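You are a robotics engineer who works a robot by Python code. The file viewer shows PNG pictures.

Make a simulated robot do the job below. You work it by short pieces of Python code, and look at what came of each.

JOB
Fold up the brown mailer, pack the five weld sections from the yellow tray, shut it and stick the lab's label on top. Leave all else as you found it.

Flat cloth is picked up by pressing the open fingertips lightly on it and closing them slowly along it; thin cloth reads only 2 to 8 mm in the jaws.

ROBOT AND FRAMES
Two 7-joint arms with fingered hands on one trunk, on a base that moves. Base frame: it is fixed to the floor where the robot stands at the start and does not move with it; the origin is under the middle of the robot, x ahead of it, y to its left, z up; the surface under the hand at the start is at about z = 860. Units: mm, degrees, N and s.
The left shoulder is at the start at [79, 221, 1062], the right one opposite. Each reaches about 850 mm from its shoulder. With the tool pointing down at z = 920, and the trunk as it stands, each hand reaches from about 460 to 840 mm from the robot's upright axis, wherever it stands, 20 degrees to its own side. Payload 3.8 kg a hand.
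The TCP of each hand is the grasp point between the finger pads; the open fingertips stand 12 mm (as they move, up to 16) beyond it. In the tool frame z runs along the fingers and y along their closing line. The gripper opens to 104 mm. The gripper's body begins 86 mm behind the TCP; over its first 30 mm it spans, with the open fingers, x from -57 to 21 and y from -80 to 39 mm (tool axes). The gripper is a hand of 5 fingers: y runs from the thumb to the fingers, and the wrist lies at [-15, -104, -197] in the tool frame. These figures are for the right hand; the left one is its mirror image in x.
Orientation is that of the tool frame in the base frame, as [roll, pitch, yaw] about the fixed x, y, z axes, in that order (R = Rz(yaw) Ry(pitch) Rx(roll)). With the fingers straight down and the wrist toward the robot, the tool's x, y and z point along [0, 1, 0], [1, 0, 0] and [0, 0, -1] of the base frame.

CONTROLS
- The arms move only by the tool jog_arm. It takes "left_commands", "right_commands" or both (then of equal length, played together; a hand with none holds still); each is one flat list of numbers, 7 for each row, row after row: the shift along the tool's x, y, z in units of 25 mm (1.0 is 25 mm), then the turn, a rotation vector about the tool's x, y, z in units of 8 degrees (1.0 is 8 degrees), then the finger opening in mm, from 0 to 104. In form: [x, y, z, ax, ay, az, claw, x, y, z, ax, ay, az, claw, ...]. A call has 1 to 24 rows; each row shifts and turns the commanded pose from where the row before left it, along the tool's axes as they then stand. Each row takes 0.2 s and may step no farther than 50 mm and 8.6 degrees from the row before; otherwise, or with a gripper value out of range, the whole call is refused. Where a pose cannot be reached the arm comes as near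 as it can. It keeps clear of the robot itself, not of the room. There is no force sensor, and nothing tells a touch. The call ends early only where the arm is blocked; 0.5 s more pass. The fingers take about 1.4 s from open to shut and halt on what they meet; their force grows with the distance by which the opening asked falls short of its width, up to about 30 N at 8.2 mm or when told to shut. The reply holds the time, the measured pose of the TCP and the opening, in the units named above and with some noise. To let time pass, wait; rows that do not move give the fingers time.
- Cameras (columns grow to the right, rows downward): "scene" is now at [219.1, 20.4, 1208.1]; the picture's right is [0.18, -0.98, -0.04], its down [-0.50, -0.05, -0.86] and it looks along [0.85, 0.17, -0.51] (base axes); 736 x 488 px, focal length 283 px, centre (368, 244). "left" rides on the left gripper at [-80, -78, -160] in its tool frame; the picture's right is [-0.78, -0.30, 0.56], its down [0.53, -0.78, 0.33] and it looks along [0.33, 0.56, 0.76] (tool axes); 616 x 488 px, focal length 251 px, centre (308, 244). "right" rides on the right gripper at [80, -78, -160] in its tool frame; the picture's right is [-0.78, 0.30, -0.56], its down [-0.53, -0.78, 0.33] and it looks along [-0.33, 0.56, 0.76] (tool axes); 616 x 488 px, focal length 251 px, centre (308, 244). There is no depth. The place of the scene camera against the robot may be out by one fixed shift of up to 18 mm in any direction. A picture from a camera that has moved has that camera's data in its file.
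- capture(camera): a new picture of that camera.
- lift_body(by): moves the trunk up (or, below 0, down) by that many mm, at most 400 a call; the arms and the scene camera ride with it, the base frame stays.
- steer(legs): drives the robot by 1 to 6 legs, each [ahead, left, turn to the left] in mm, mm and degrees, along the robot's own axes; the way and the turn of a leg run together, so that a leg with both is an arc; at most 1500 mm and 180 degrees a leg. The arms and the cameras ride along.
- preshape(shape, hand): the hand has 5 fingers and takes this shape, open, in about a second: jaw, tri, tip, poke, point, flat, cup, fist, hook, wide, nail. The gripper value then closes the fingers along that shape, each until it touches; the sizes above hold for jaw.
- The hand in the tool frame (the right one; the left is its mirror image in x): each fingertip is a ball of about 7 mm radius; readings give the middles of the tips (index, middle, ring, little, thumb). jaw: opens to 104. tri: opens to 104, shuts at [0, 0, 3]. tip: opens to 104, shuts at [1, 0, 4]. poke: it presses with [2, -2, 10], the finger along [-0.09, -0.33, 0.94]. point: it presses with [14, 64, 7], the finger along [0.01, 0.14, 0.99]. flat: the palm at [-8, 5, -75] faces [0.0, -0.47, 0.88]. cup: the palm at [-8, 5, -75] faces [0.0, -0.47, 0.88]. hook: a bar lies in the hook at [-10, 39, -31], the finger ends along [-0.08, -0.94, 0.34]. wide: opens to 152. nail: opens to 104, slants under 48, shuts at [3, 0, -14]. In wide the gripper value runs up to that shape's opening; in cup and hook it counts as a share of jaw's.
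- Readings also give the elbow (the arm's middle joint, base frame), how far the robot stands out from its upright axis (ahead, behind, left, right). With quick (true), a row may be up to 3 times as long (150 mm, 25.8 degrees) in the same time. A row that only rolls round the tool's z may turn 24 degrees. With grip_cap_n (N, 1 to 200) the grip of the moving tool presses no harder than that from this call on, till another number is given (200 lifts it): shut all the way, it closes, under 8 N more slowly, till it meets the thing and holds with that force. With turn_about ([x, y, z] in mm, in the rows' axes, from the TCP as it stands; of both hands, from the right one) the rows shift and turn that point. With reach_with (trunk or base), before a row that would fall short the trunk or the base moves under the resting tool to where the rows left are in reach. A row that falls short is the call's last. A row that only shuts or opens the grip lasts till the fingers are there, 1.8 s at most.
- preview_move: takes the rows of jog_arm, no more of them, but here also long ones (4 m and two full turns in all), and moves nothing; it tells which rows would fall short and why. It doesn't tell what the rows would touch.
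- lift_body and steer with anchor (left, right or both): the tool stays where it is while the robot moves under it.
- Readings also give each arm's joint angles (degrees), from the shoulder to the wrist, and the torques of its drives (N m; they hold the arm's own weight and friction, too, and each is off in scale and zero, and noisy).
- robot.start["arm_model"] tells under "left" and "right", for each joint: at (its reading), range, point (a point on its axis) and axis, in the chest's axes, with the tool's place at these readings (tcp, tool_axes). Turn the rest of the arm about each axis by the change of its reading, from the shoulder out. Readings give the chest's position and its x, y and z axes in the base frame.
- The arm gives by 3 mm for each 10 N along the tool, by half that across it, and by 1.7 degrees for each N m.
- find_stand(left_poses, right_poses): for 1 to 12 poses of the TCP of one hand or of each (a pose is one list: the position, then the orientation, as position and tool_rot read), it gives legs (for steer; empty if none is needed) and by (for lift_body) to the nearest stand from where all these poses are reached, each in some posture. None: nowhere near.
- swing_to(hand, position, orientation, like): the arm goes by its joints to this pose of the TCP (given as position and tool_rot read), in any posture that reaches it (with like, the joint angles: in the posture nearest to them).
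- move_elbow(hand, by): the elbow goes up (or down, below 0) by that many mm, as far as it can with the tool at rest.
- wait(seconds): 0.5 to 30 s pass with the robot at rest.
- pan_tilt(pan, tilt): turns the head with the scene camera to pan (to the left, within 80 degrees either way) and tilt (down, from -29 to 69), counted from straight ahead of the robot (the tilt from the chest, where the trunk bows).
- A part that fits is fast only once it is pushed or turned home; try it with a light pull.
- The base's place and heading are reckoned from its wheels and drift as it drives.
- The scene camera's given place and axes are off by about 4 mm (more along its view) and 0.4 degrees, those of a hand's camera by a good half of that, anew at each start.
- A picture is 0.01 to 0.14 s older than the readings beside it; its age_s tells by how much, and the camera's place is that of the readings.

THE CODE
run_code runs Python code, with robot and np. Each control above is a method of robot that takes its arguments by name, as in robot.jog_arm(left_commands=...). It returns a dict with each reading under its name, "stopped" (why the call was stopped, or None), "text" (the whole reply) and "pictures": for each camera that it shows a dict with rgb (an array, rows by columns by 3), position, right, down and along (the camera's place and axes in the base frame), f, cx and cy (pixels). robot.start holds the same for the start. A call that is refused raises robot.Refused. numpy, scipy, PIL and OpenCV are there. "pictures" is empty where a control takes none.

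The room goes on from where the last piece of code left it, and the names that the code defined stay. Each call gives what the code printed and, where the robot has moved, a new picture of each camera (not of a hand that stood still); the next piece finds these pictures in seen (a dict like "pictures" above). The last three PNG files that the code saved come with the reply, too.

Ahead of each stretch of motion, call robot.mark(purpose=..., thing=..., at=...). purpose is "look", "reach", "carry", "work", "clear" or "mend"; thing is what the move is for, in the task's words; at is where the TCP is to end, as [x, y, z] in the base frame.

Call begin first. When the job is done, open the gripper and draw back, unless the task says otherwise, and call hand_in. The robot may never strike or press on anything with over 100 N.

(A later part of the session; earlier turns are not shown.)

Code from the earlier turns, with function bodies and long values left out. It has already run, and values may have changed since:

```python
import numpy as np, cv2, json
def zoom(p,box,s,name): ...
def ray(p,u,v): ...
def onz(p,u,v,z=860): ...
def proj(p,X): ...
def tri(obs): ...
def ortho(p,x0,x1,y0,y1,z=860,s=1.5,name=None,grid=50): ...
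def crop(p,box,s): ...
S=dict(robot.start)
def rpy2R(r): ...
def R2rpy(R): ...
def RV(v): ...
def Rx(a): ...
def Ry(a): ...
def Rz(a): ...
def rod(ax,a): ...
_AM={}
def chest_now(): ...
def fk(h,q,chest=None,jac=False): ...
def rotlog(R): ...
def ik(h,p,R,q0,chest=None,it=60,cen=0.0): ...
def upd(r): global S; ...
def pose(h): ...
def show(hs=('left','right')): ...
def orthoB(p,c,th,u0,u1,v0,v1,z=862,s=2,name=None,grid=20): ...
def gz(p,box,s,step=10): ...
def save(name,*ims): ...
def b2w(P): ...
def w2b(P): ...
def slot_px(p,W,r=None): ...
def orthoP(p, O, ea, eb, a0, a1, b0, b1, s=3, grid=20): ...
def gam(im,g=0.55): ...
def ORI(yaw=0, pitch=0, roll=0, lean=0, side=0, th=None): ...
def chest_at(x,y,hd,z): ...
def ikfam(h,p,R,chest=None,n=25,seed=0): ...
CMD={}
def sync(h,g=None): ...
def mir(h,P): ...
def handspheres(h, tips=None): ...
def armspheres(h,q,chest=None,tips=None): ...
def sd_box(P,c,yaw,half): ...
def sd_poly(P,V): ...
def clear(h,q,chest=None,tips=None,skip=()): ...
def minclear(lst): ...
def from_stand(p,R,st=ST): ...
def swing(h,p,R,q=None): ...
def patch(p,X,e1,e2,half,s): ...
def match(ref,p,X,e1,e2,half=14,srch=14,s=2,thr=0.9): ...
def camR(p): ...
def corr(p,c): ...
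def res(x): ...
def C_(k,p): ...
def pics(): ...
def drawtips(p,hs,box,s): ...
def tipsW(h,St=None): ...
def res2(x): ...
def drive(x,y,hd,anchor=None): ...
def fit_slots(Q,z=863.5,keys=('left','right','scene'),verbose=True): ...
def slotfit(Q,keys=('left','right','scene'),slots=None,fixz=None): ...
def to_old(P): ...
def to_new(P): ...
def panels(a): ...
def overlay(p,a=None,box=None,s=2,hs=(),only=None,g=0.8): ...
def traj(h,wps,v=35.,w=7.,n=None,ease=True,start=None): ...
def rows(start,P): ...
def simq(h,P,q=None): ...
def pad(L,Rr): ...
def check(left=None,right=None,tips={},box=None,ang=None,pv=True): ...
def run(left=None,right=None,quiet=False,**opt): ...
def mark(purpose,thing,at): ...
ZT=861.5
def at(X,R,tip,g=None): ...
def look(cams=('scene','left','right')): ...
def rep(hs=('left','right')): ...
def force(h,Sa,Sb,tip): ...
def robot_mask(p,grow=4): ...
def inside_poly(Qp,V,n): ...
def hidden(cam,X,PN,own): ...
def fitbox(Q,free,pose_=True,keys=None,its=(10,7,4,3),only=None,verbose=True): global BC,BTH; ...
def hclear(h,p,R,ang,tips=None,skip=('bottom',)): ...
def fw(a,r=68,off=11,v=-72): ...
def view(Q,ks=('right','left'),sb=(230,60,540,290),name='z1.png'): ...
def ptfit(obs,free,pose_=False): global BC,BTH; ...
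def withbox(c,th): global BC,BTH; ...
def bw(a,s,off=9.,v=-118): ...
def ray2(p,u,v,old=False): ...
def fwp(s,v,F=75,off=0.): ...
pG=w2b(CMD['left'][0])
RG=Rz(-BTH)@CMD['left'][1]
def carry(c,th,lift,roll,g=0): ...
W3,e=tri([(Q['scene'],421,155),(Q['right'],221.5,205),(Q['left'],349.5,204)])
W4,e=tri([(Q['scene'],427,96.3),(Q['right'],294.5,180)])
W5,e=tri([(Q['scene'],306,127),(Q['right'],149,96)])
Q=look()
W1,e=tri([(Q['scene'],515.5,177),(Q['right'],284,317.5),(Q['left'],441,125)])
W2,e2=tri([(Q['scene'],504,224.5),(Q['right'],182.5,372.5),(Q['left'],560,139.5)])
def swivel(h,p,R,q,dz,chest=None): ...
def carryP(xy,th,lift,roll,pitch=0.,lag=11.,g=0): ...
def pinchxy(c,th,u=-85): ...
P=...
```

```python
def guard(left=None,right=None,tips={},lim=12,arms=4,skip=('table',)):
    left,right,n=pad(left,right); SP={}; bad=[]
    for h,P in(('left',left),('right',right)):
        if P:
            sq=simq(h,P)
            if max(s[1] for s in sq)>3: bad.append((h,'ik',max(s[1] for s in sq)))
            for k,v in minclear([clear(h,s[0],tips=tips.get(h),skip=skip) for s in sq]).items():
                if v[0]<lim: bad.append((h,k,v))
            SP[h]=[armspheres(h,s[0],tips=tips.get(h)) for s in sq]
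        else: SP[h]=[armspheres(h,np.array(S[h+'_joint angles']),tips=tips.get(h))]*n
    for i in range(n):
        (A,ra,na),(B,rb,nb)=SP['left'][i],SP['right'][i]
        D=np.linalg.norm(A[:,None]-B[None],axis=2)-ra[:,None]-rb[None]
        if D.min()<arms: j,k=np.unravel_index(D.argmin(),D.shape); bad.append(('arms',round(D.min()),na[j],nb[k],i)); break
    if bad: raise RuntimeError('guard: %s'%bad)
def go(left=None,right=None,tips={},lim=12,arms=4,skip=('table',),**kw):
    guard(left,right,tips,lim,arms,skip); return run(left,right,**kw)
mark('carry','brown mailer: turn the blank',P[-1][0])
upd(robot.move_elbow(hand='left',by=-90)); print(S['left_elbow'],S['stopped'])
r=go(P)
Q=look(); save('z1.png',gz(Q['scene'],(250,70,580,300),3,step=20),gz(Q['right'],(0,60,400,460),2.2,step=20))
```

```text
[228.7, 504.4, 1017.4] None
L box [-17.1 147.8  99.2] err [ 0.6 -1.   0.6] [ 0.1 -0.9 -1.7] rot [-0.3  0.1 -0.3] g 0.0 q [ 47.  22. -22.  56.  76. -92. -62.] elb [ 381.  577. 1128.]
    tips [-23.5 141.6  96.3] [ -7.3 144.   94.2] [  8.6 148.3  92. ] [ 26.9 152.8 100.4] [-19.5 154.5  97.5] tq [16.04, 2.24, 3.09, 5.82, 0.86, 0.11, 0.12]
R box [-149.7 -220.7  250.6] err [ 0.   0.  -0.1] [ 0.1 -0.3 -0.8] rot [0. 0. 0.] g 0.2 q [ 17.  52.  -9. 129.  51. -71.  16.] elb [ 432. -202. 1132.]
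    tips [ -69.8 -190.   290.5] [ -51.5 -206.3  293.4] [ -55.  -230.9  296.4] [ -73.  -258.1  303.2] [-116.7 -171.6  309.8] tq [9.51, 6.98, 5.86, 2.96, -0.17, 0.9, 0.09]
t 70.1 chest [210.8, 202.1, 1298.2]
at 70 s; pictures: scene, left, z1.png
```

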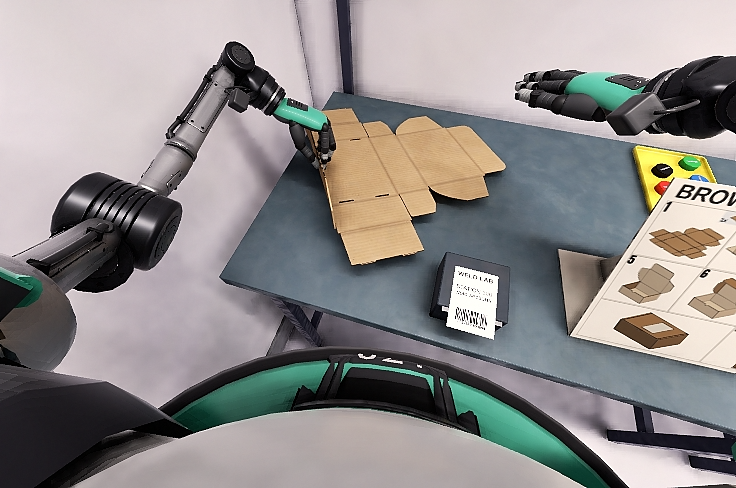

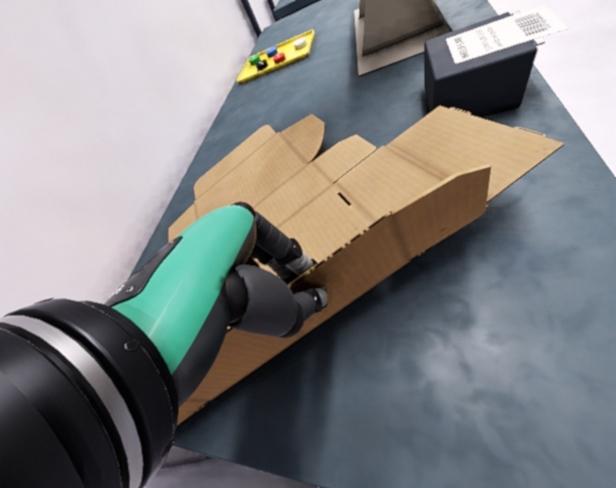

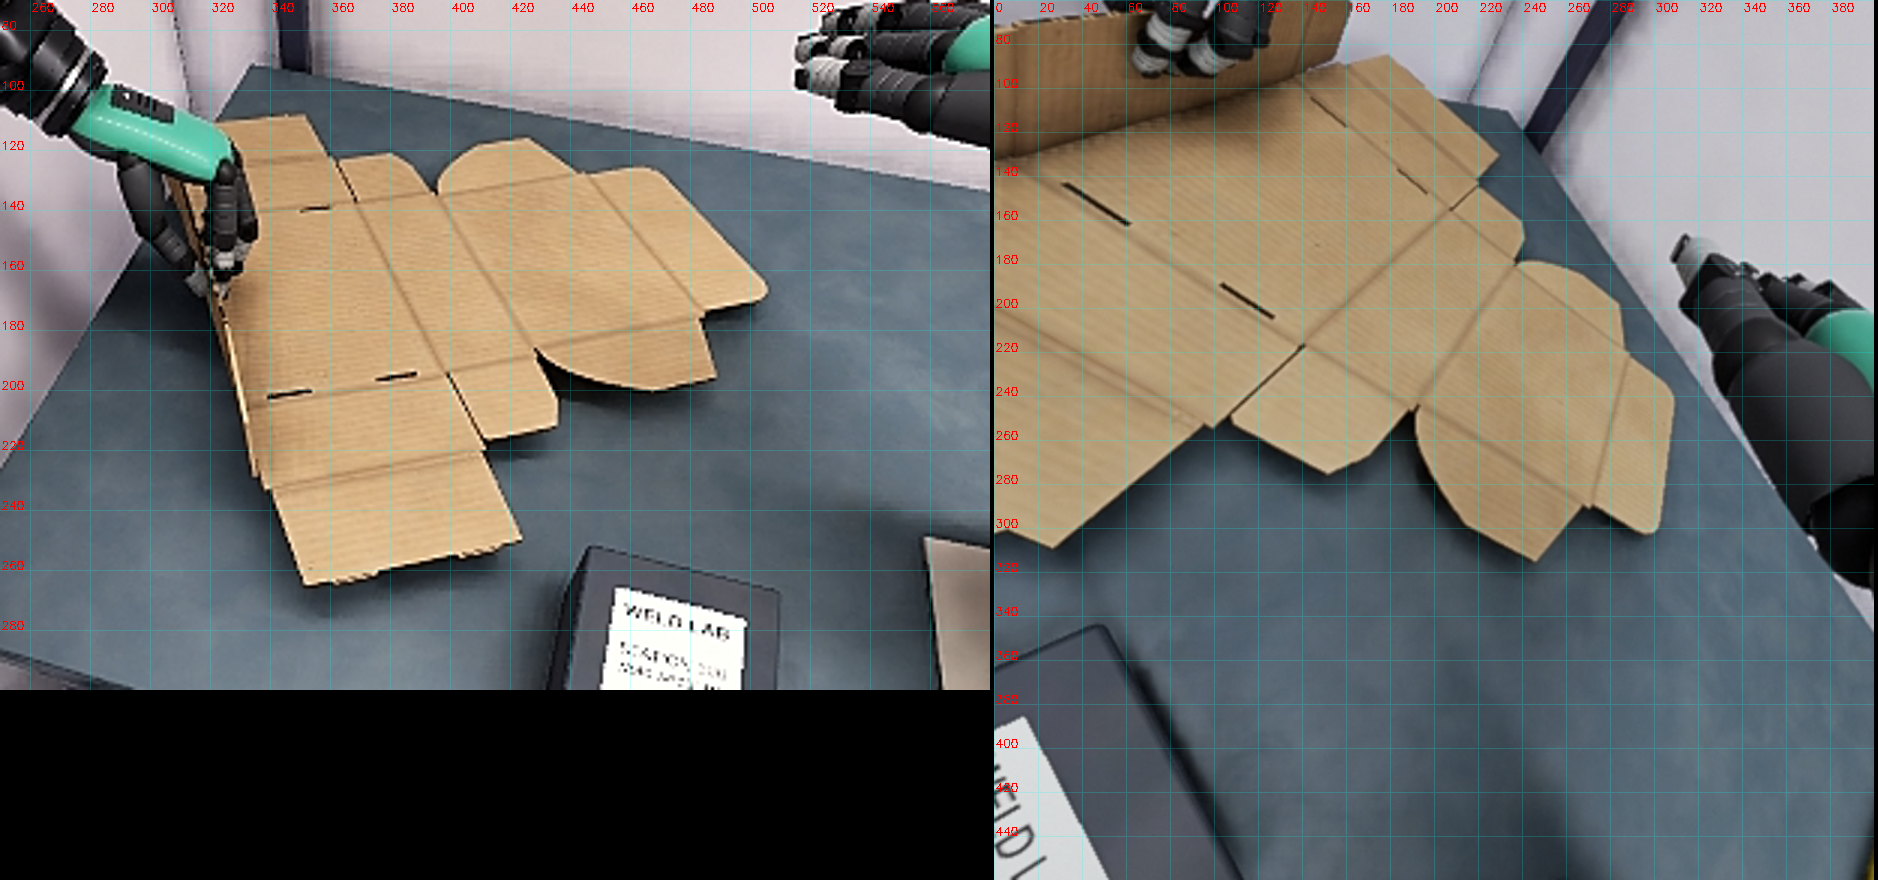

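```python
PT={'wing rear':((424,250),(26.5,308.8),(441,105.5)),'slot r':((382,195.3),(115,196.5),(344,198.5)),'slot f':((346.3,201.3),(46,152.5),None),'ear c':((435.7,212),(152,275),(360,135.5)),
'apex':((428.5,186.3),(192,244),None),'dust near':((467.5,200),(214.5,298.5),(324,122.5)),'dust far':((488.7,196.3),(246,315),(311,114.5)),'lid c':((483.5,175.5),(270,290),None),'slot lr':((355,139.7),(190.5,142),None)}
PW={}
for k,v in PT.items():
    X,e=tri([(Q[c],*uv) for c,uv in zip(('scene','right','left'),v) if uv]); PW[k]=X; print(k,X,np.abs(e).max())
th=np.degrees(np.arctan2(*(PW['slot r']-PW['slot f'])[[1,0]])); print(th,np.degrees(np.arctan2(*(PW['lid c']-PW['slot f'])[[1,0]])),np.degrees(np.arctan2(*(PW['slot lr']-PW['slot r'])[[1,0]]))-90)
```

```text
wing rear [604.5 237.9 922.7] 1.9
slot r [715.8 367.  907.7] 1.5
slot f [662.9 430.9 917.8] 1.6
ear c [713.6 241.7 906.9] 2.7
apex [786.7 275.9 902. ] 1.7
dust near [779.5 182.9 902.1] 1.7
dust far [814.8 139.8 897.1] 1.1
lid c [887.1 160.5 886.4] 1.2
slot lr [897.3 513.9 880.4] 0.7
-50.38194650975044 -50.33189691580919 -51.012121711788225
at 70 s; pictures: none, as the robot has not moved
```

```python
BTH=-50.4; BC=np.array([779.7,472.9]); ANG={'F':80}
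FT=np.array(S['right_fingertips']); print(FT)
Rp=traj('right',[at((238,-205,150),ORI(88,0),FT[1],104),at((238,-212,55),ORI(90,-8),FT[1]),at((238,-190,17),ORI(90,-6),FT[1])],v=35)
Rp+=traj('right',[at((238,-145,13),ORI(90,4),FT[1]),at((238,-105,12),ORI(89,11),FT[1]),at((238,-66,11),ORI(88,14),FT[1])],v=22,start=Rp[-1])
check(right=Rp)
p,R,g=Rp[-1]; print(w2b(p+FT@R.T))
```

```text
[[ 10.1  91.9 -19.6]
 [-10.1 105.9 -19.1]
 [-33.2  97.4 -24. ]
 [-55.2  75.6 -36. ]
 [ 39.2  56.3 -47.9]]
right 17 rows; ikerr 0.0 margin [ 71.  50. 117.  13. 113.  44. 155.] q end [ 16.  27. -30.  85.  30. -34.   1.] elbow [ 423.  -96. 1046.]
    {'table': (2, 'f0', 15), 'printer': (19, 'cam', 15), 'label': (33, 'cam', 14), 'card': (43, 'fore', 11), 'wall': (494, 'thumb', 16)}
    arms apart (256, 'f1', 'thumb', 16)
    preview: every row is in reach | right fingertips at the last pose, as now bent (base frame): [[855.0, 256.0, 871.0], [879.0, 247.0, 874.0], [885.0, 224.0, 877.0], [880.0, 192.0, 883.0], [804.0, 254.0, 890.0]]
[[ 217.3  -79.     8.1]
 [ 238.   -66.    11. ]
 [ 260.8  -76.2   13.7]
 [ 281.9 -101.    20.1]
 [ 186.8 -119.3   26.9]]
at 70 s; pictures: scene
```

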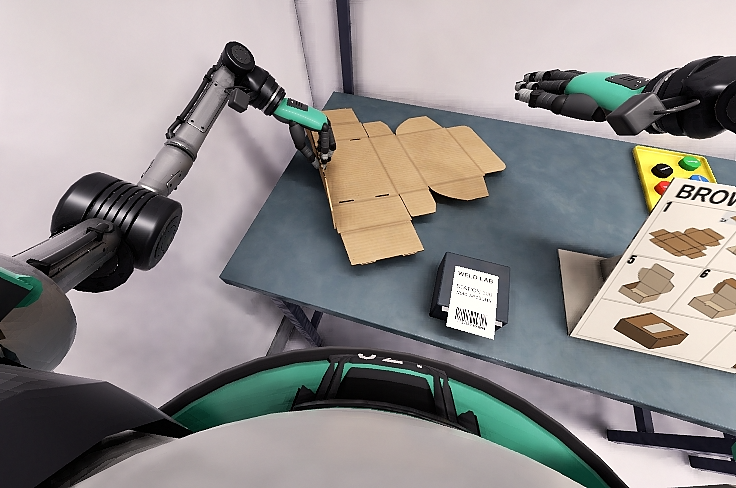

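```python
Lp=traj('left',[carryP(pinchxy((775,466),-50,-80),-50,60,20,13)],n=4)
Rp=traj('right',[at((238,-205,150),ORI(88,0),FT[1],104),at((238,-212,55),ORI(90,-8),FT[1]),at((238,-190,18),ORI(90,-6),FT[1])],v=35)
Rp+=traj('right',[at((238,-145,15),ORI(90,4),FT[1]),at((238,-105,14),ORI(89,11),FT[1]),at((236,-63,14),ORI(88,14),FT[1])],v=22,start=Rp[-1])
mark('reach','brown mailer: under the lid',Rp[-1][0])
r=go(Lp,Rp)
Q=look(); save('z1.png',gz(Q['scene'],(250,70,580,300),3,step=20),gam(crop(Q['left'],(150,0,616,360),2),.8))
```

```text
L box [-77.3 -33.7 110.1] err [ 0.  -0.5 -1.2] [ 0.4  0.2 -1.9] rot [-0.1  0.2 -0.1] g 0.0 q [ 51.  21. -22.  49.  77. -96. -62.] elb [ 395.  574. 1145.]
    tips [-73.1 -41.7 108. ] [-70.6 -25.5 103.1] [-71.   -9.6 100.8] [-70.2  10.  107.5] [-84.1 -33.1 108.2] tq [17.19, 1.05, 2.78, 5.33, 0.91, -0.06, 0.04]
R box [ 220.6 -160.9  -29.2] err [-2.1 -0.1  1.5] [-1.6 -0.3  0.5] rot [-0.2  0.2  0.5] g 0.2 q [ 16.  27. -30.  85.  30. -35.   1.] elb [ 425.  -96. 1051.]
    tips [212.5 -77.   11. ] [234.2 -63.3  15.7] [256.5 -72.2  17.9] [277.7 -97.5  23.6] [ 182.8 -116.6   30.9] tq [12.1, 3.99, 4.14, 6.22, 0.09, 0.99, 0.12]
t 74.7 chest [210.7, 202.2, 1298.2]
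at 75 s; pictures: scene, right, left, z1.png
```

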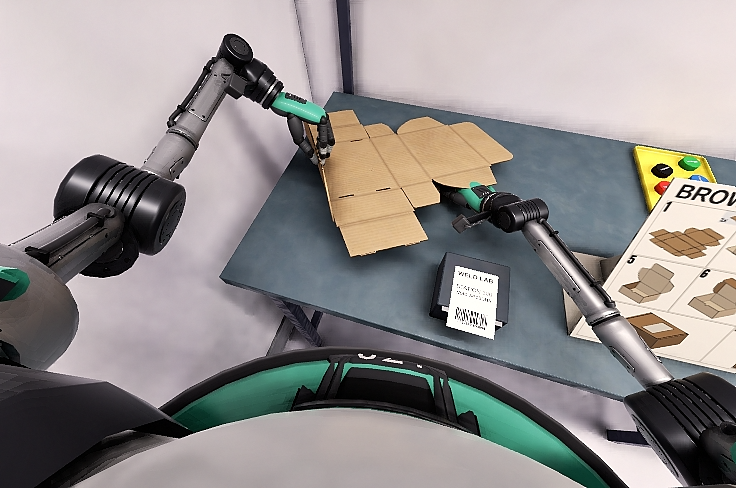

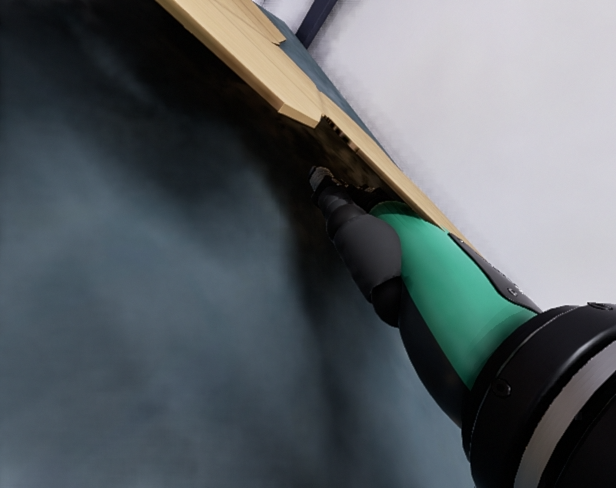

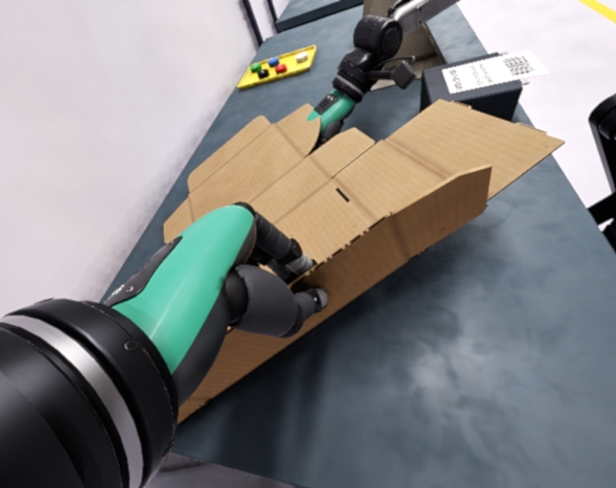

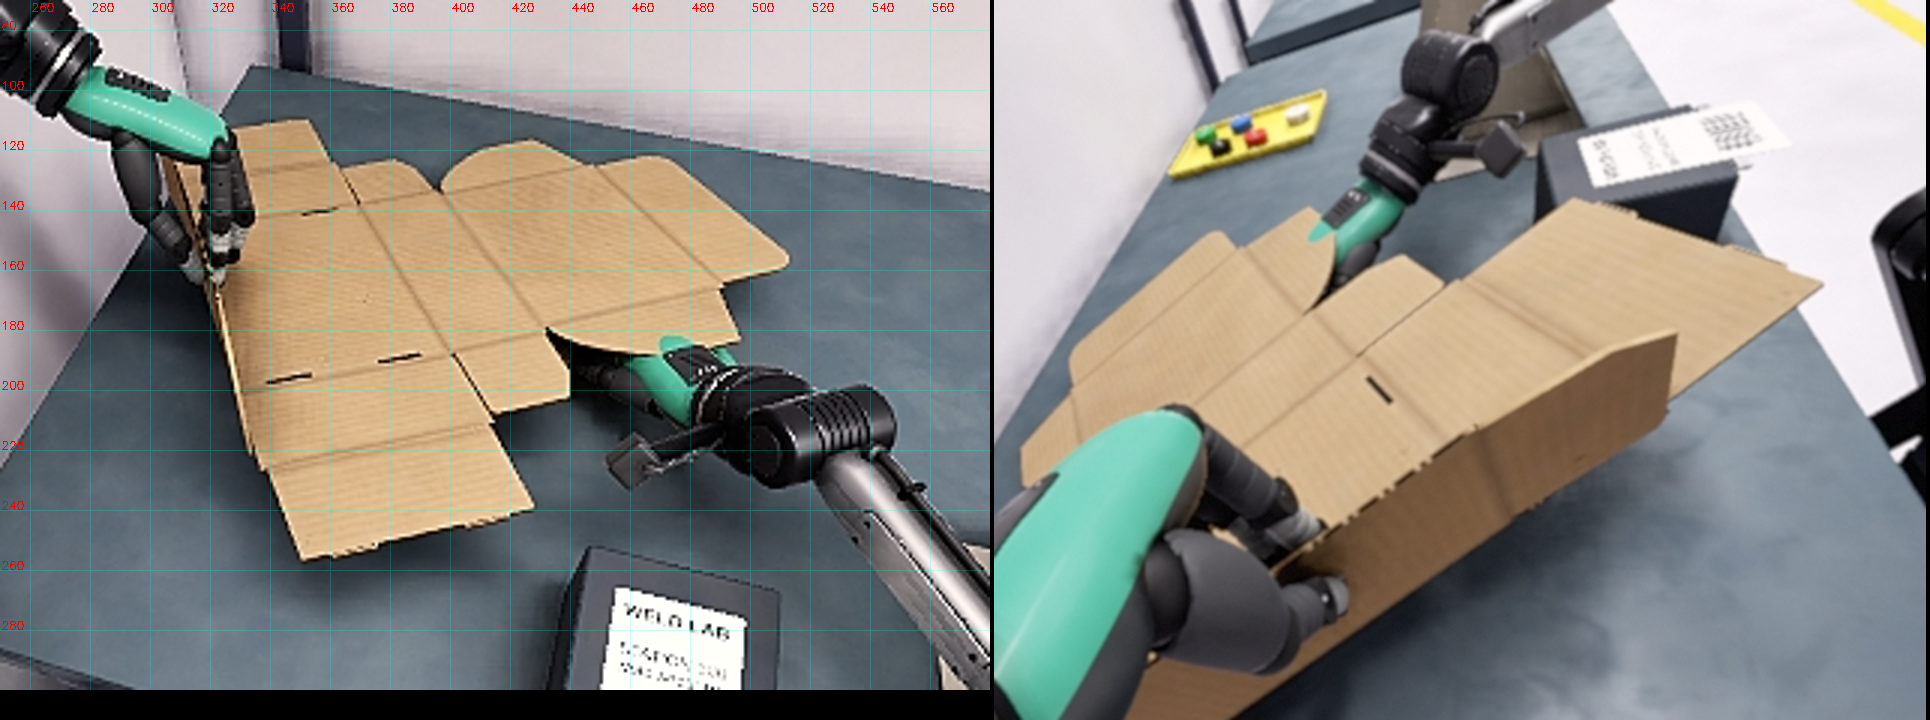

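```python
Lp=traj('left',[carryP(b2w((-79,-44,0))[:2],-50.4,2,4,13)],v=18,w=4.5)
mark('carry','brown mailer: set the blank down',Lp[-1][0])
r=go(Lp,quiet=True)
r=run([(CMD['left'][0],CMD['left'][1],50)])
Q=look(); ANG={'F':76,'B':20}; fitbox(Q,['B','Dr','L'],its=(14,10,6,3)); view(Q,sb=(250,70,580,300))
```

```text
L box [-78.4 -44.5  53.7] err [ 0.5 -0.6  1. ] [ 0.7 -0.4 -1.1] rot [-0.2 -0.1 -0.1] g 49.8 q [ 36.  25. -23.  69.  71. -82. -64.] elb [ 340.  577. 1094.]
    tips [-47.7 -57.2  51.4] [-44.7 -39.8  50.4] [-41.6 -22.8  53.5] [-37.7  -9.6  64.4] [-110.4  -38.7   48.7] tq [14.74, 2.01, 3.6, 5.47, 0.77, 0.36, 0.03]
R box [ 220.7 -161.1  -29.1] err [-2.1 -0.1  1.9] [-1.5 -0.6  0.2] rot [-0.2  0.2  0.5] g 0.2 q [ 16.  27. -30.  85.  30. -35.   1.] elb [ 423.  -93. 1047.]
    tips [212.1 -75.7  13.7] [234.3 -63.5  15.8] [256.6 -72.4  18. ] [277.7 -97.7  23.7] [ 182.8 -116.8   31. ] tq [11.55, 3.27, 4.14, 6.29, 0.07, 1.02, 0.13]
t 77.7 chest [210.7, 202.1, 1298.2]
fit [787.9 463.8] -51.94 {'F': 76, 'B': 20.6, 'Dr': 52.5, 'L': -9.1} n {'scene': 119, 'left': 60, 'right': 62} med 0.73 {'B': 0, 'Dr': 4, 'L': 0}
at 78 s; pictures: scene, left, z1.png, z2.png
```

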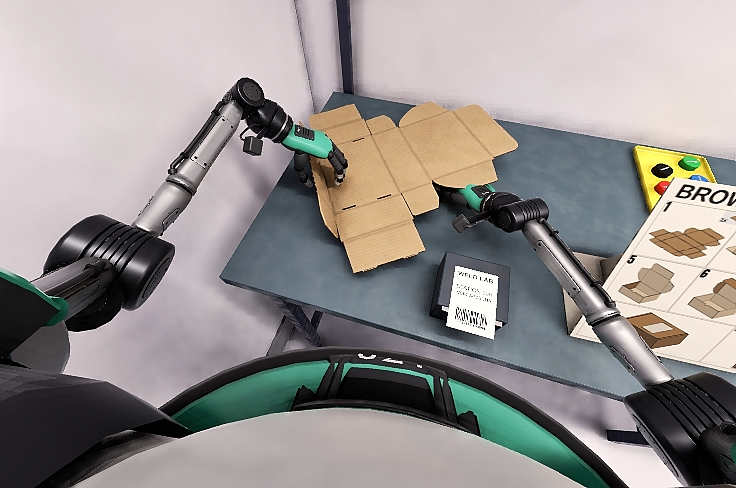

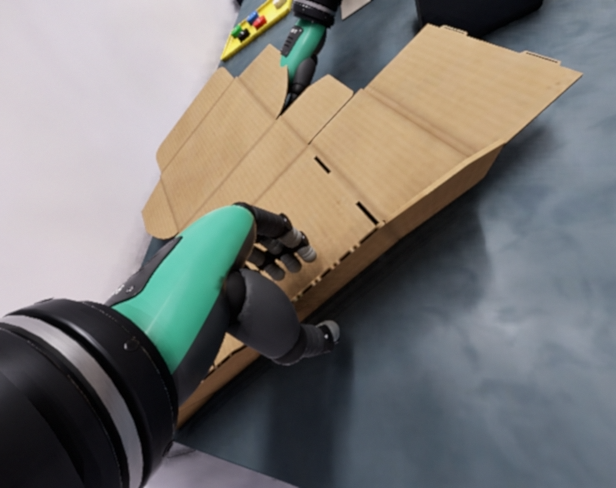

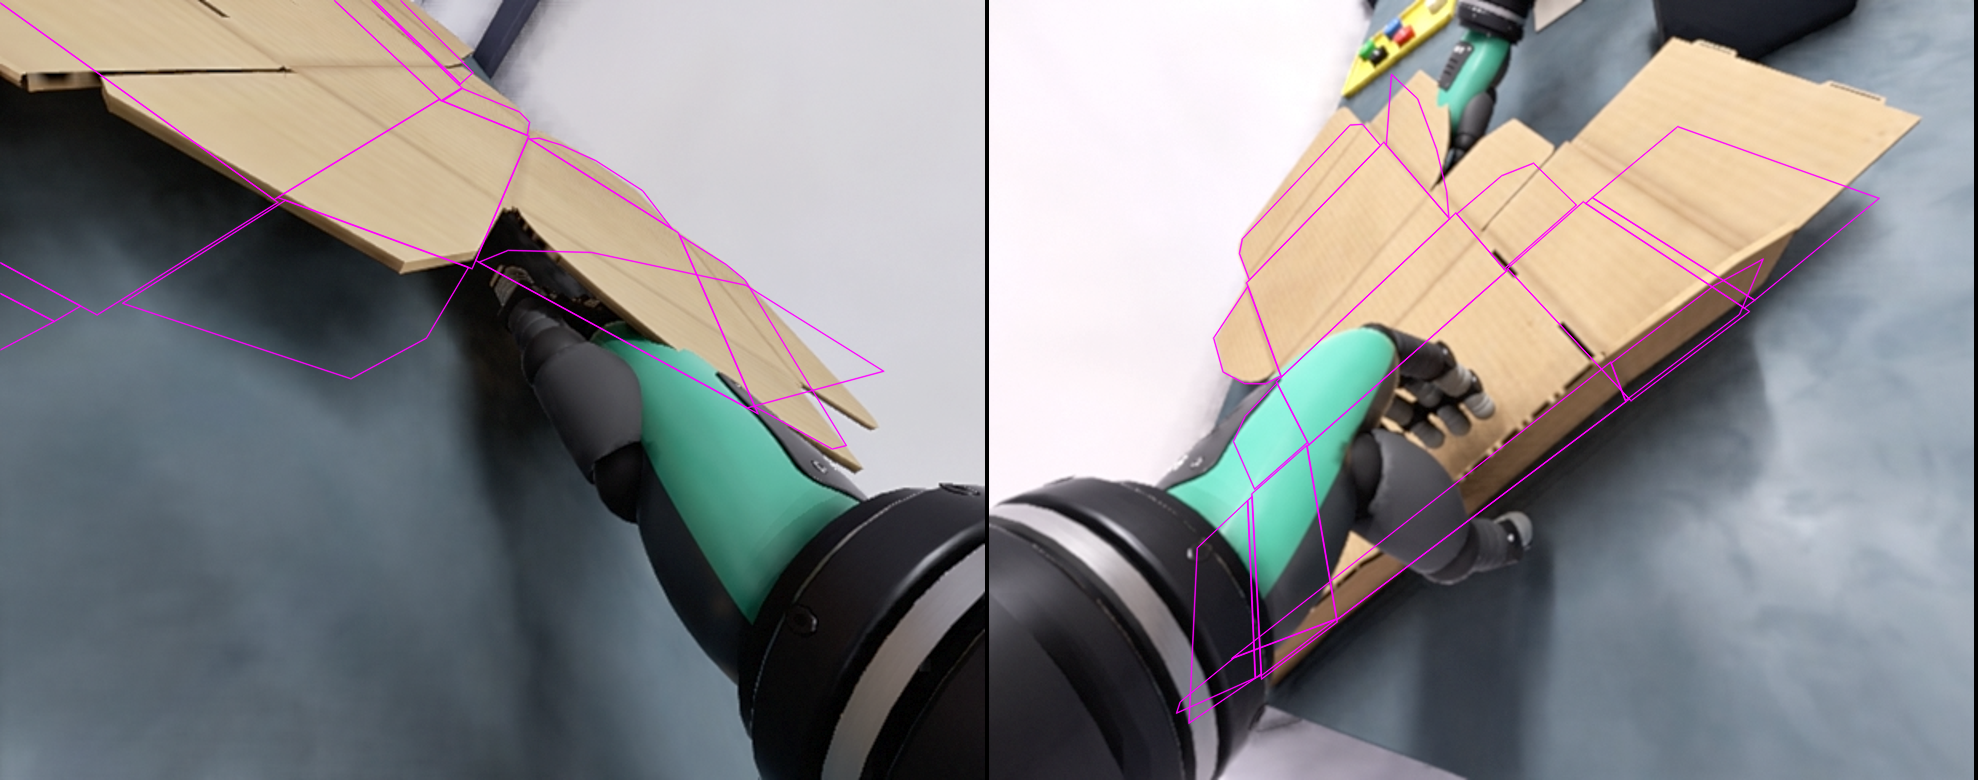

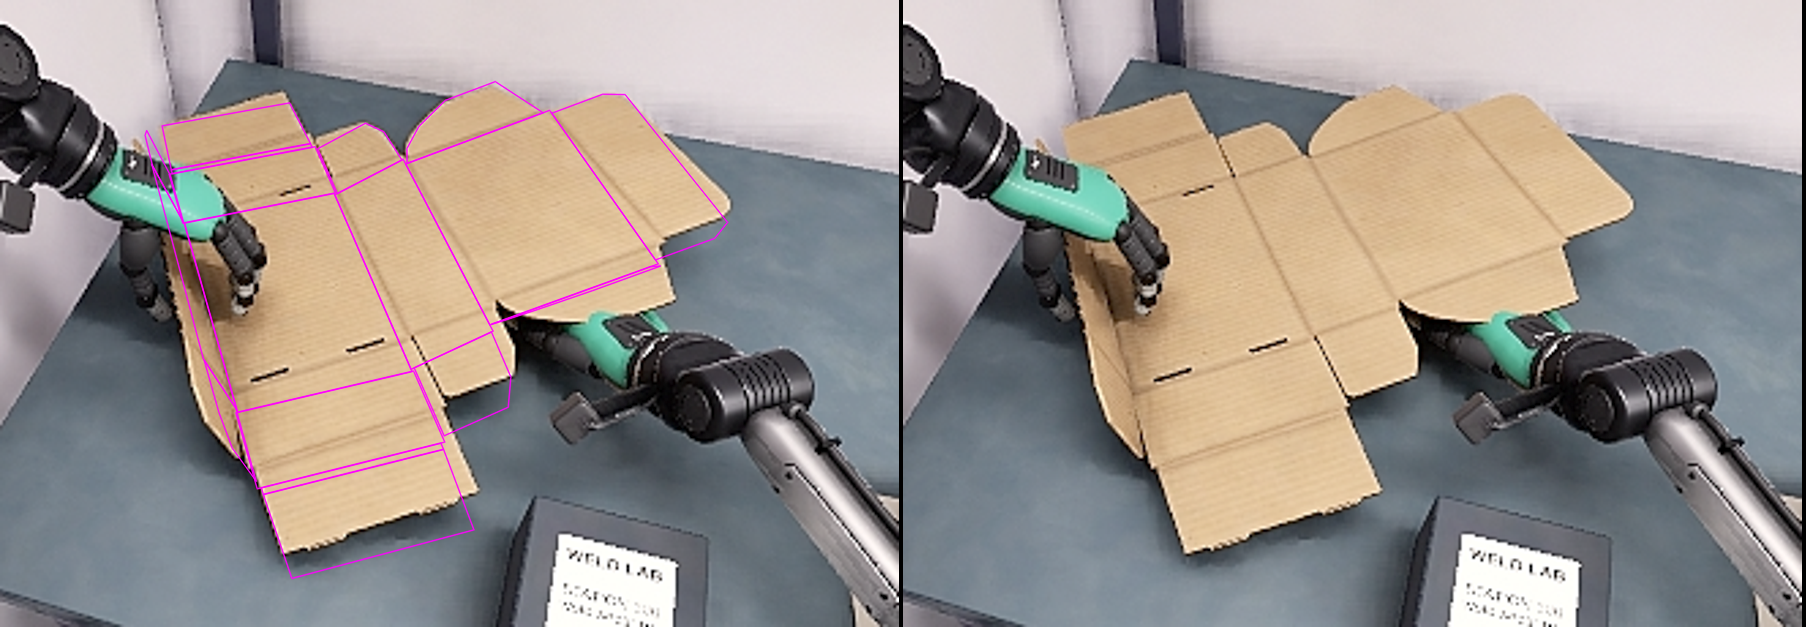

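```python
Xa,e=tri([(Q['scene'],384,195.5),(Q['left'],322,164.5)]);Xb,e2=tri([(Q['scene'],349,208),(Q['left'],367.5,212.5)]);print(Xa,Xb,e,e2)
BTH=float(np.degrees(np.arctan2(*(Xa-Xb)[[1,0]]))); BC=((Xa+Xb)/2+Rz(BTH)@np.array([0,116,0]))[:2]; print(BC,BTH)
ANG={'F':75,'B':20}; rep(['left'])
JS=mir('left',np.array([[6,7,4],[-11,7,4],[-27,8,0],[-42,10,-12],[0,-8,3.]]))
for u,yw,pt in((-35,0,10),(-35,10,10),(-40,-10,8),(-35,0,18),(-30,0,22)):
    print(u,yw,pt,[hclear('left',b2w((u,-72,13)),ORI(yw,pt),{'F':75,'B':b},tips=JS) for b in(125,133)])
```

```text
[716.7 363.5 908.2] [663.9 427.3 897.4] [array([-0.4,  0.9]), array([-2. , -0.5])] [array([-0.1,  0.2]), array([-0.5, -0.2])]
[779.7 469.4] -50.387417578228934
L box [-81.1 -42.3  53.7] err [ 0.5 -0.6  1. ] [ 0.7 -0.4 -1.1] rot [-0.2 -0.1 -0.1] g 49.8 q [ 36.  25. -23.  69.  71. -82. -64.] elb [ 340.  577. 1094.]
    tips [-50.4 -55.   51.4] [-47.4 -37.5  50.4] [-44.3 -20.6  53.5] [-40.4  -7.3  64.4] [-113.1  -36.5   48.7] tq [14.74, 2.01, 3.6, 5.47, 0.77, 0.36, 0.03]
t 77.7 chest [210.7, 202.1, 1298.2]
-35 0 10 [{'F': (13, 'thumb'), 'L': (20, 'palm')}, {'F': (13, 'thumb'), 'L': (1, 'palm'), 'K': (12, 'wrist'), 'Dr': (22, 'palm')}]
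-35 10 10 [{'F': (14, 'thumb'), 'L': (19, 'palm')}, {'F': (14, 'thumb'), 'L': (0, 'palm'), 'K': (12, 'wrist'), 'Dr': (23, 'palm')}]
-40 -10 8 [{'F': (11, 'thumb'), 'L': (20, 'palm')}, {'F': (11, 'thumb'), 'L': (1, 'palm'), 'K': (5, 'wrist'), 'Dr': (22, 'palm')}]
-35 0 18 [{'F': (4, 'thumb')}, {'F': (4, 'thumb'), 'L': (9, 'palm')}]
-30 0 22 [{'F': (4, 'thumb')}, {'F': (4, 'thumb'), 'L': (9, 'palm')}]
at 78 s; pictures: none, as the robot has not moved
```

```python
p0=w2b(CMD['left'][0])
Lp=traj('left',[(b2w(p0+[-8,-3,68]),ORI(-5,6),44),(b2w((-52,-62,128)),ORI(2,9),20),(b2w((-32,-72,85)),ORI(5,11),8),(b2w((-31,-72,48)),ORI(5,12),8)],v=30)
Lp+=traj('left',[(b2w((-31,-72,10)),None,None)],v=14,start=Lp[-1])
check(Lp,pv=False)
mark('reach','brown mailer: hold the bottom',Lp[-1][0])
r=go(Lp)
Q=look(); ANG={'F':75,'B':22}; fitbox(Q,[],only=['Sl','Sr','Il','Ir'],its=(14,10,6,3)); fitbox(Q,['B','L','Dr'],its=(14,10,6,3),pose_=False); view(Q,sb=(250,70,580,300))
```

```text
left 12 rows; ikerr 0.0 margin [ 87.  45. 126.  51.  92.  32. 111.] q end [ 21.  22. -20.  82.  64. -60. -54.] elbow [ 285.  553. 1048.]
    {'table': (-6, 'thumb', 11), 'printer': (228, 'f0', 7), 'label': (260, 'f0', 8), 'card': (441, 'f0', 10), 'wall': (57, 'upper', 2)}
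    arms apart (163, 'f0', 'thumb', 11)
L box [-30.3 -71.7  18. ] err [1.8 1.  7.5] [-0.5 -0.4  8.6] rot [ 0.2 -0.1 -0.1] g 8.5 q [ 21.  22. -20.  82.  64. -60. -53.] elb [ 288.  557. 1050.]
    tips [-18.4 -76.6  16.6] [-19.4 -60.5  16.2] [-20.8 -43.8  21.3] [-22.4 -29.   33.4] [-36.5 -71.8  15.6] tq [6.18, 1.78, 0.11, 1.56, -0.77, -0.2, -0.07]
R box [ 217.1 -159.9  -27.7] err [-2.5 -1.3  1.9] [-2.9 -1.5  3. ] rot [-0.2  0.2  0.5] g 0.2 q [ 16.  27. -30.  85.  30. -35.   1.] elb [ 424.  -98. 1049.]
    tips [207.7 -74.   15. ] [230.7 -62.4  17.2] [253.  -71.2  19.4] [274.2 -96.6  25.1] [ 179.2 -115.7   32.4] tq [12.73, 3.77, 4.94, 7.32, 0.13, 1.47, 0.16]
t 80.6 chest [208.2, 202.5, 1300.5]
fit [793.4 466.7] -51.35 {'F': 75, 'B': 22} n {'scene': 85, 'left': 6, 'right': 3} med 0.87 {}
fit [793.4 466.7] -51.35 {'F': 75, 'B': 30.4, 'L': -9.1, 'Dr': 9.5} n {'scene': 193, 'left': 73, 'right': 93} med 0.8 {'B': 0, 'L': 0, 'Dr': 18}
at 81 s; pictures: scene, left, z1.png, z2.png
```

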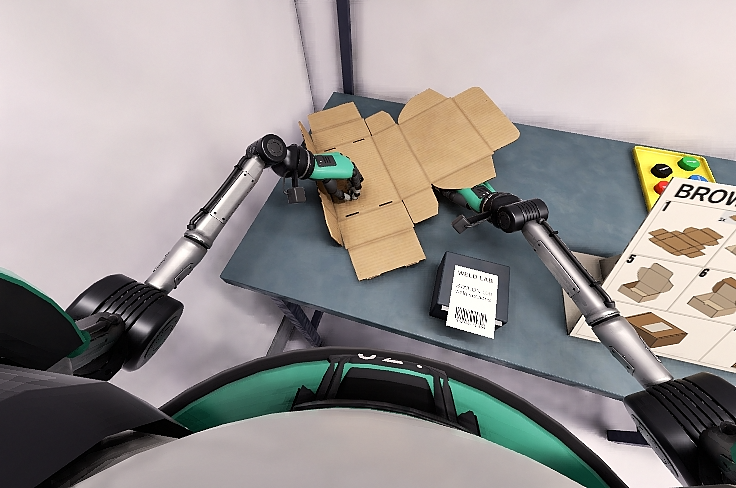

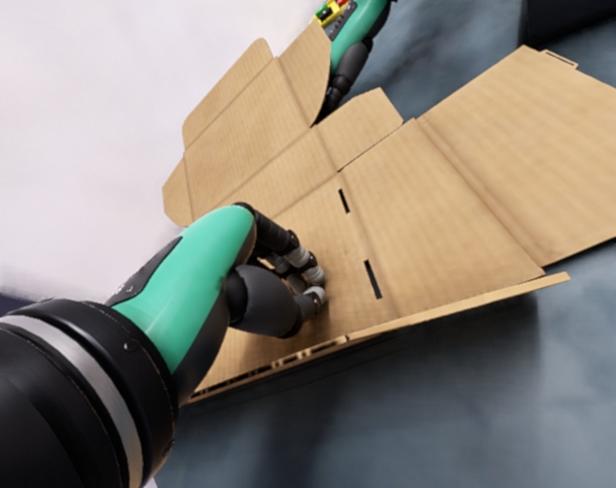

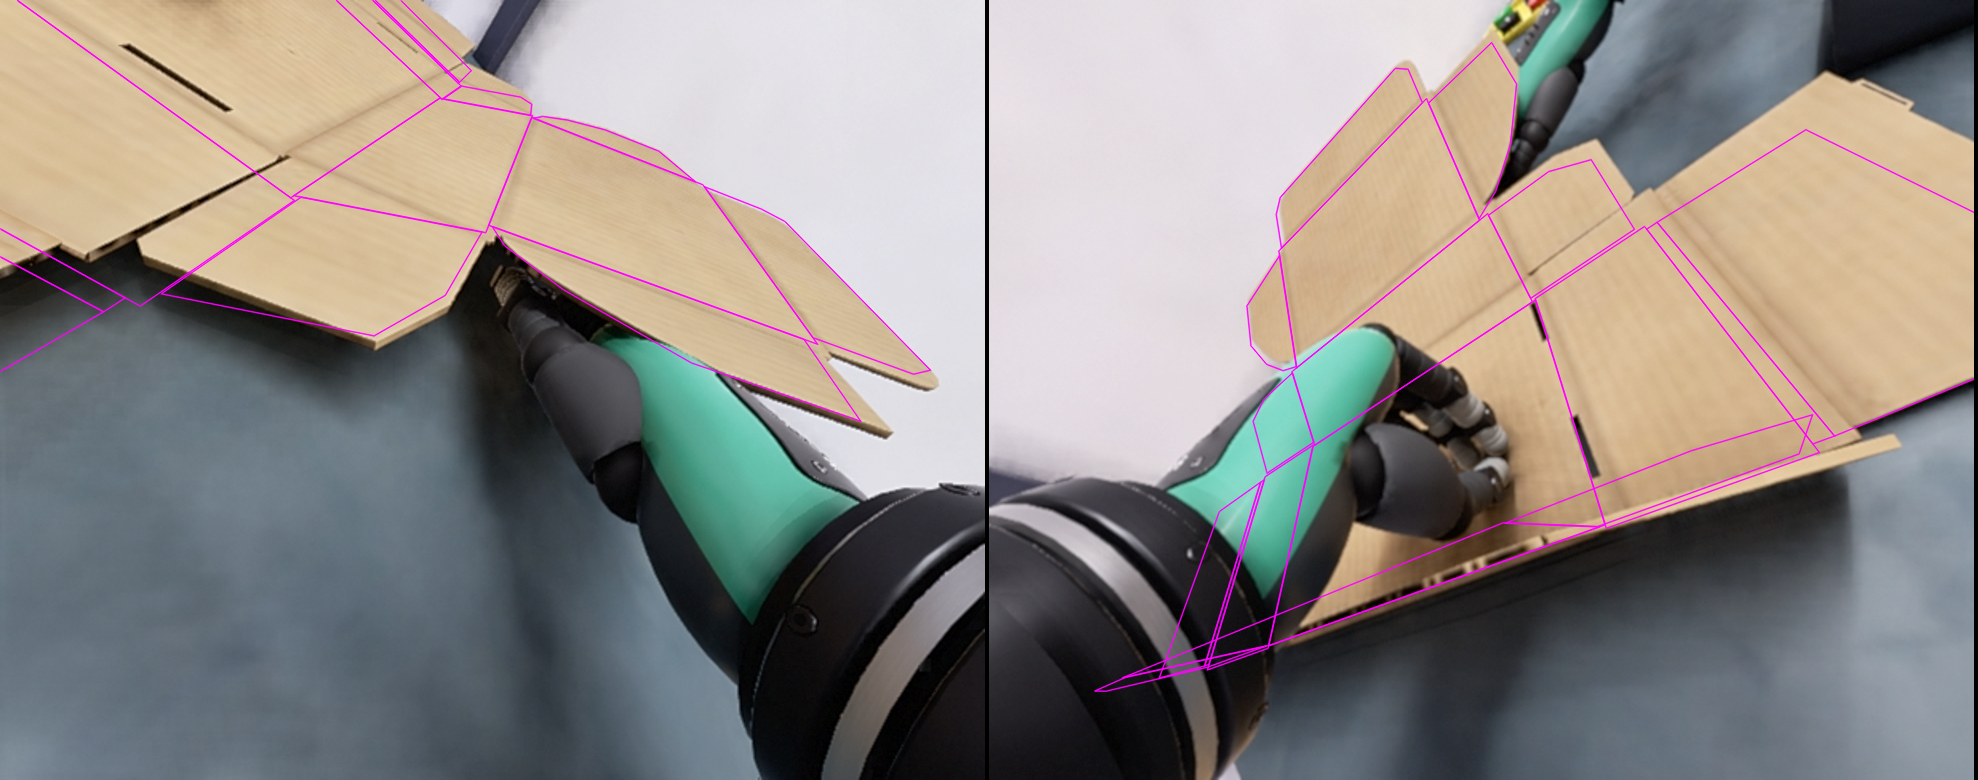

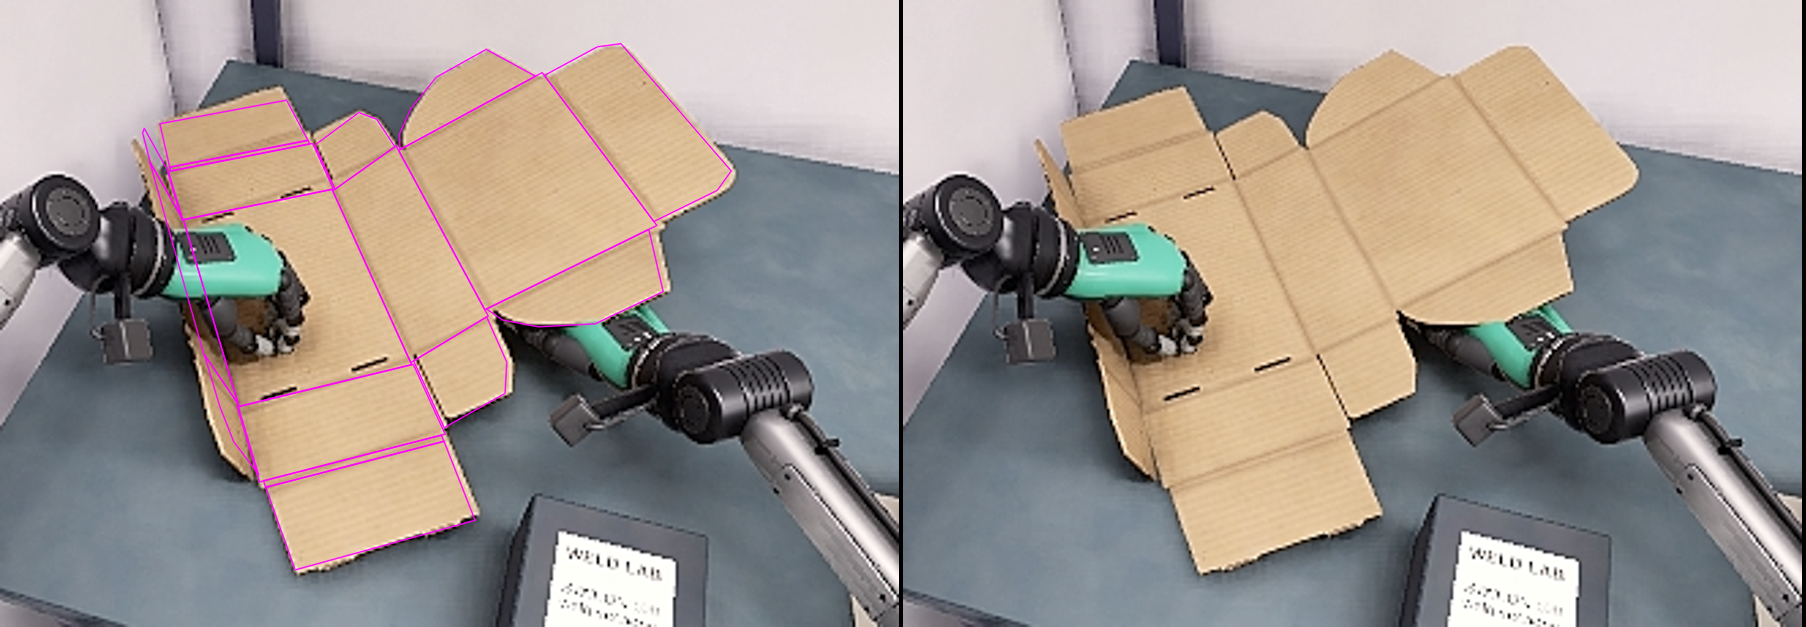

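```python
Xa,e=tri([(Q['scene'],377.3,203.5),(Q['left'],344,200.5),(Q['right'],110,48.5)]) if False else tri([(Q['left'],344,200.5),(Q['right'],110,48.5),(Q['scene'],385.7,204)])
Xb,e2=tri([(Q['scene'],352.3,214.3),(Q['left'],374,279)]);print(Xa,Xb,e,e2)
BTH=float(np.degrees(np.arctan2(*(Xa-Xb)[[1,0]]))); BC=((Xa+Xb)/2+Rz(BTH)@np.array([0,116.3,0]))[:2]; print(BC,BTH)
ANG={'F':72,'B':25}; rep()
def bw(a,s,off=9.5,v=-114):
    a=np.radians(a); return (79.5+s*np.cos(a)+off*np.sin(a),v,1.5+s*np.sin(a)-off*np.cos(a))
KW=((32,108,88,15,0),(45,102,88,18,0),(60,90,89,20,0),(75,78,90,20,0),(90,70,91,20,3),(105,68,92,19,6),(120,68,93,18,9),(131,68,94,17,11))
Rp=traj('right',[at(bw(a,s),ORI(y,pt,lean=-ln),FT[4],104) for a,s,y,pt,ln in KW],v=16)
check(right=Rp)
for a,s,y,pt,ln in KW:
    p,R,g=at(bw(a,s),ORI(y,pt,lean=-ln),FT[4]); print(a,hclear('right',p,R,{'F':72,'B':a},skip=()))
```

```text
[718.8 358.  878.7] [667.1 422.6 869.4] [array([-0.1, -0. ]), array([ 2.1, -0.6]), array([-0.1,  0.5])] [array([-0.3,  0.7]), array([-2.3, -1. ])]
[783.7 463. ] -51.32467362967237
L box [-36.7 -71.3  18. ] err [1.8 1.  7.5] [-0.5 -0.4  8.6] rot [ 0.2 -0.1 -0.1] g 8.5 q [ 21.  22. -20.  82.  64. -60. -53.] elb [ 288.  557. 1050.]
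    tips [-24.7 -76.   16.6] [-25.9 -59.9  16.2] [-27.6 -43.2  21.3] [-29.4 -28.5  33.4] [-42.8 -71.5  15.6] tq [6.18, 1.78, 0.11, 1.56, -0.77, -0.2, -0.07]
R box [ 212.1 -155.5  -27.7] err [-2.4 -1.3  1.9] [-2.9 -1.5  3. ] rot [-0.2  0.2  0.5] g 0.2 q [ 16.  27. -30.  85.  30. -35.   1.] elb [ 424.  -98. 1049.]
    tips [201.3 -69.7  15. ] [224.2 -57.7  17.2] [246.6 -66.2  19.4] [268.2 -91.2  25.1] [ 173.6 -111.8   32.4] tq [12.73, 3.77, 4.94, 7.32, 0.13, 1.47, 0.16]
t 80.6 chest [208.2, 202.5, 1300.5]
right 12 rows; ikerr 0.0 margin [ 76.  41. 114.  48. 135.  78. 164.] q end [ 11.  18. -33.  92.  26. -35.   7.] elbow [ 390.  -59. 1026.]
    {'table': (16, 'f0', 0), 'printer': (16, 'cuff', 11), 'label': (27, 'wrist', 11), 'card': (54, 'fore', 0), 'wall': (373, 'f0', 11)}
    arms apart (50, 'f0', 'thumb', 11)
    preview: every row is in reach | right fingertips at the last pose, as now bent (base frame): [[767.0, 370.0, 904.0], [792.0, 362.0, 902.0], [800.0, 340.0, 899.0], [797.0, 307.0, 899.0], [718.0, 359.0, 922.0]]
32 {'B': (24, 'thumb'), 'L': (3, 'thumb'), 'Dr': (-9, 'palm')}
45 {'B': (19, 'thumb'), 'L': (3, 'thumb'), 'eBr': (21, 'thumb'), 'Dr': (1, 'palm')}
60 {'B': (8, 'thumb'), 'L': (3, 'thumb'), 'eBr': (11, 'thumb'), 'Dr': (3, 'thumb')}
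75 {'B': (2, 'thumb'), 'L': (3, 'thumb'), 'eBr': (4, 'thumb'), 'Dr': (3, 'thumb')}
90 {'B': (2, 'thumb'), 'L': (6, 'thumb'), 'eBr': (4, 'thumb'), 'Dr': (7, 'thumb')}
105 {'B': (2, 'thumb'), 'L': (7, 'thumb'), 'eBr': (4, 'thumb'), 'Dr': (8, 'thumb')}
120 {'B': (2, 'thumb'), 'L': (7, 'thumb'), 'eBr': (4, 'thumb'), 'Dr': (8, 'thumb')}
131 {'B': (3, 'thumb'), 'L': (7, 'thumb'), 'eBr': (4, 'thumb'), 'Dr': (8, 'thumb')}
at 81 s; pictures: scene
```

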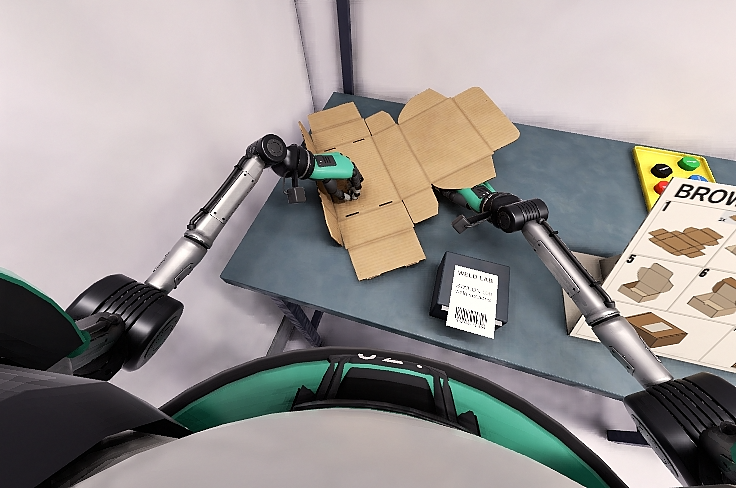

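```python
Lp=traj('left',[(CMD['left'][0]+[0,0,-7],None,None)],n=2)
KW=((32,108,88,15),(45,102,88,18),(60,90,89,19),(72,80,90,19),(82,73,90,19))
Rp=[CMD['right']]+traj('right',[at(bw(a,s),ORI(y,pt),FT[4],104) for a,s,y,pt in KW],v=15)
mark('work','brown mailer: raise the back wall',Rp[-1][0])
r=go(Lp,Rp)
Q=look(); ANG={'F':72,'B':80}; fitbox(Q,[],only=['Sl','Sr','Il','Ir'],its=(14,10,6,3)); fitbox(Q,['B','L'],its=(14,10,6,3),pose_=False); view(Q,sb=(230,50,560,300))
```

```text
L box [-32.4 -71.3  17.7] err [ 4.9 -0.  14.2] [ 4.9  0.7 15.3] rot [ 0.4 -0.5 -0. ] g 8.3 q [ 21.  22. -20.  82.  64. -60. -53.] elb [ 290.  552. 1053.]
    tips [-20.4 -76.   16.4] [-21.7 -59.9  16. ] [-23.4 -43.3  21.1] [-25.3 -28.5  33.3] [-41.7 -72.6  12.3] tq [0.73, 6.38, -0.88, -3.32, -2.39, -1.41, -0.3]
R box [ 139.6 -153.5   15.6] err [ 1.4 -1.8  6.1] [ 1.2 -1.9  7.5] rot [ 0.3  0.7 -0.3] g 0.2 q [  9.  21. -29.  98.  16. -39.   9.] elb [ 388.  -74. 1028.]
    tips [128.8 -72.2  66.5] [151.6 -60.4  69.6] [174.  -69.   70.8] [195.8 -94.3  73.9] [ 100.2 -114.8   80.1] tq [9.31, 0.44, 0.91, 6.65, 0.21, 0.8, -0.07]
t 82.9 chest [209.4, 200.4, 1301.0]
fit [787.2 467.6] -51.0 {'F': 72, 'B': 80} n {'scene': 106, 'left': 26, 'right': 49} med 0.92 {}
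fit [787.2 467.6] -51.0 {'F': 72, 'B': 80.7, 'L': 2.7} n {'scene': 208, 'left': 32, 'right': 110} med 1.12 {'B': 0, 'L': 0}
at 83 s; pictures: scene, right, left, z1.png, z2.png
```

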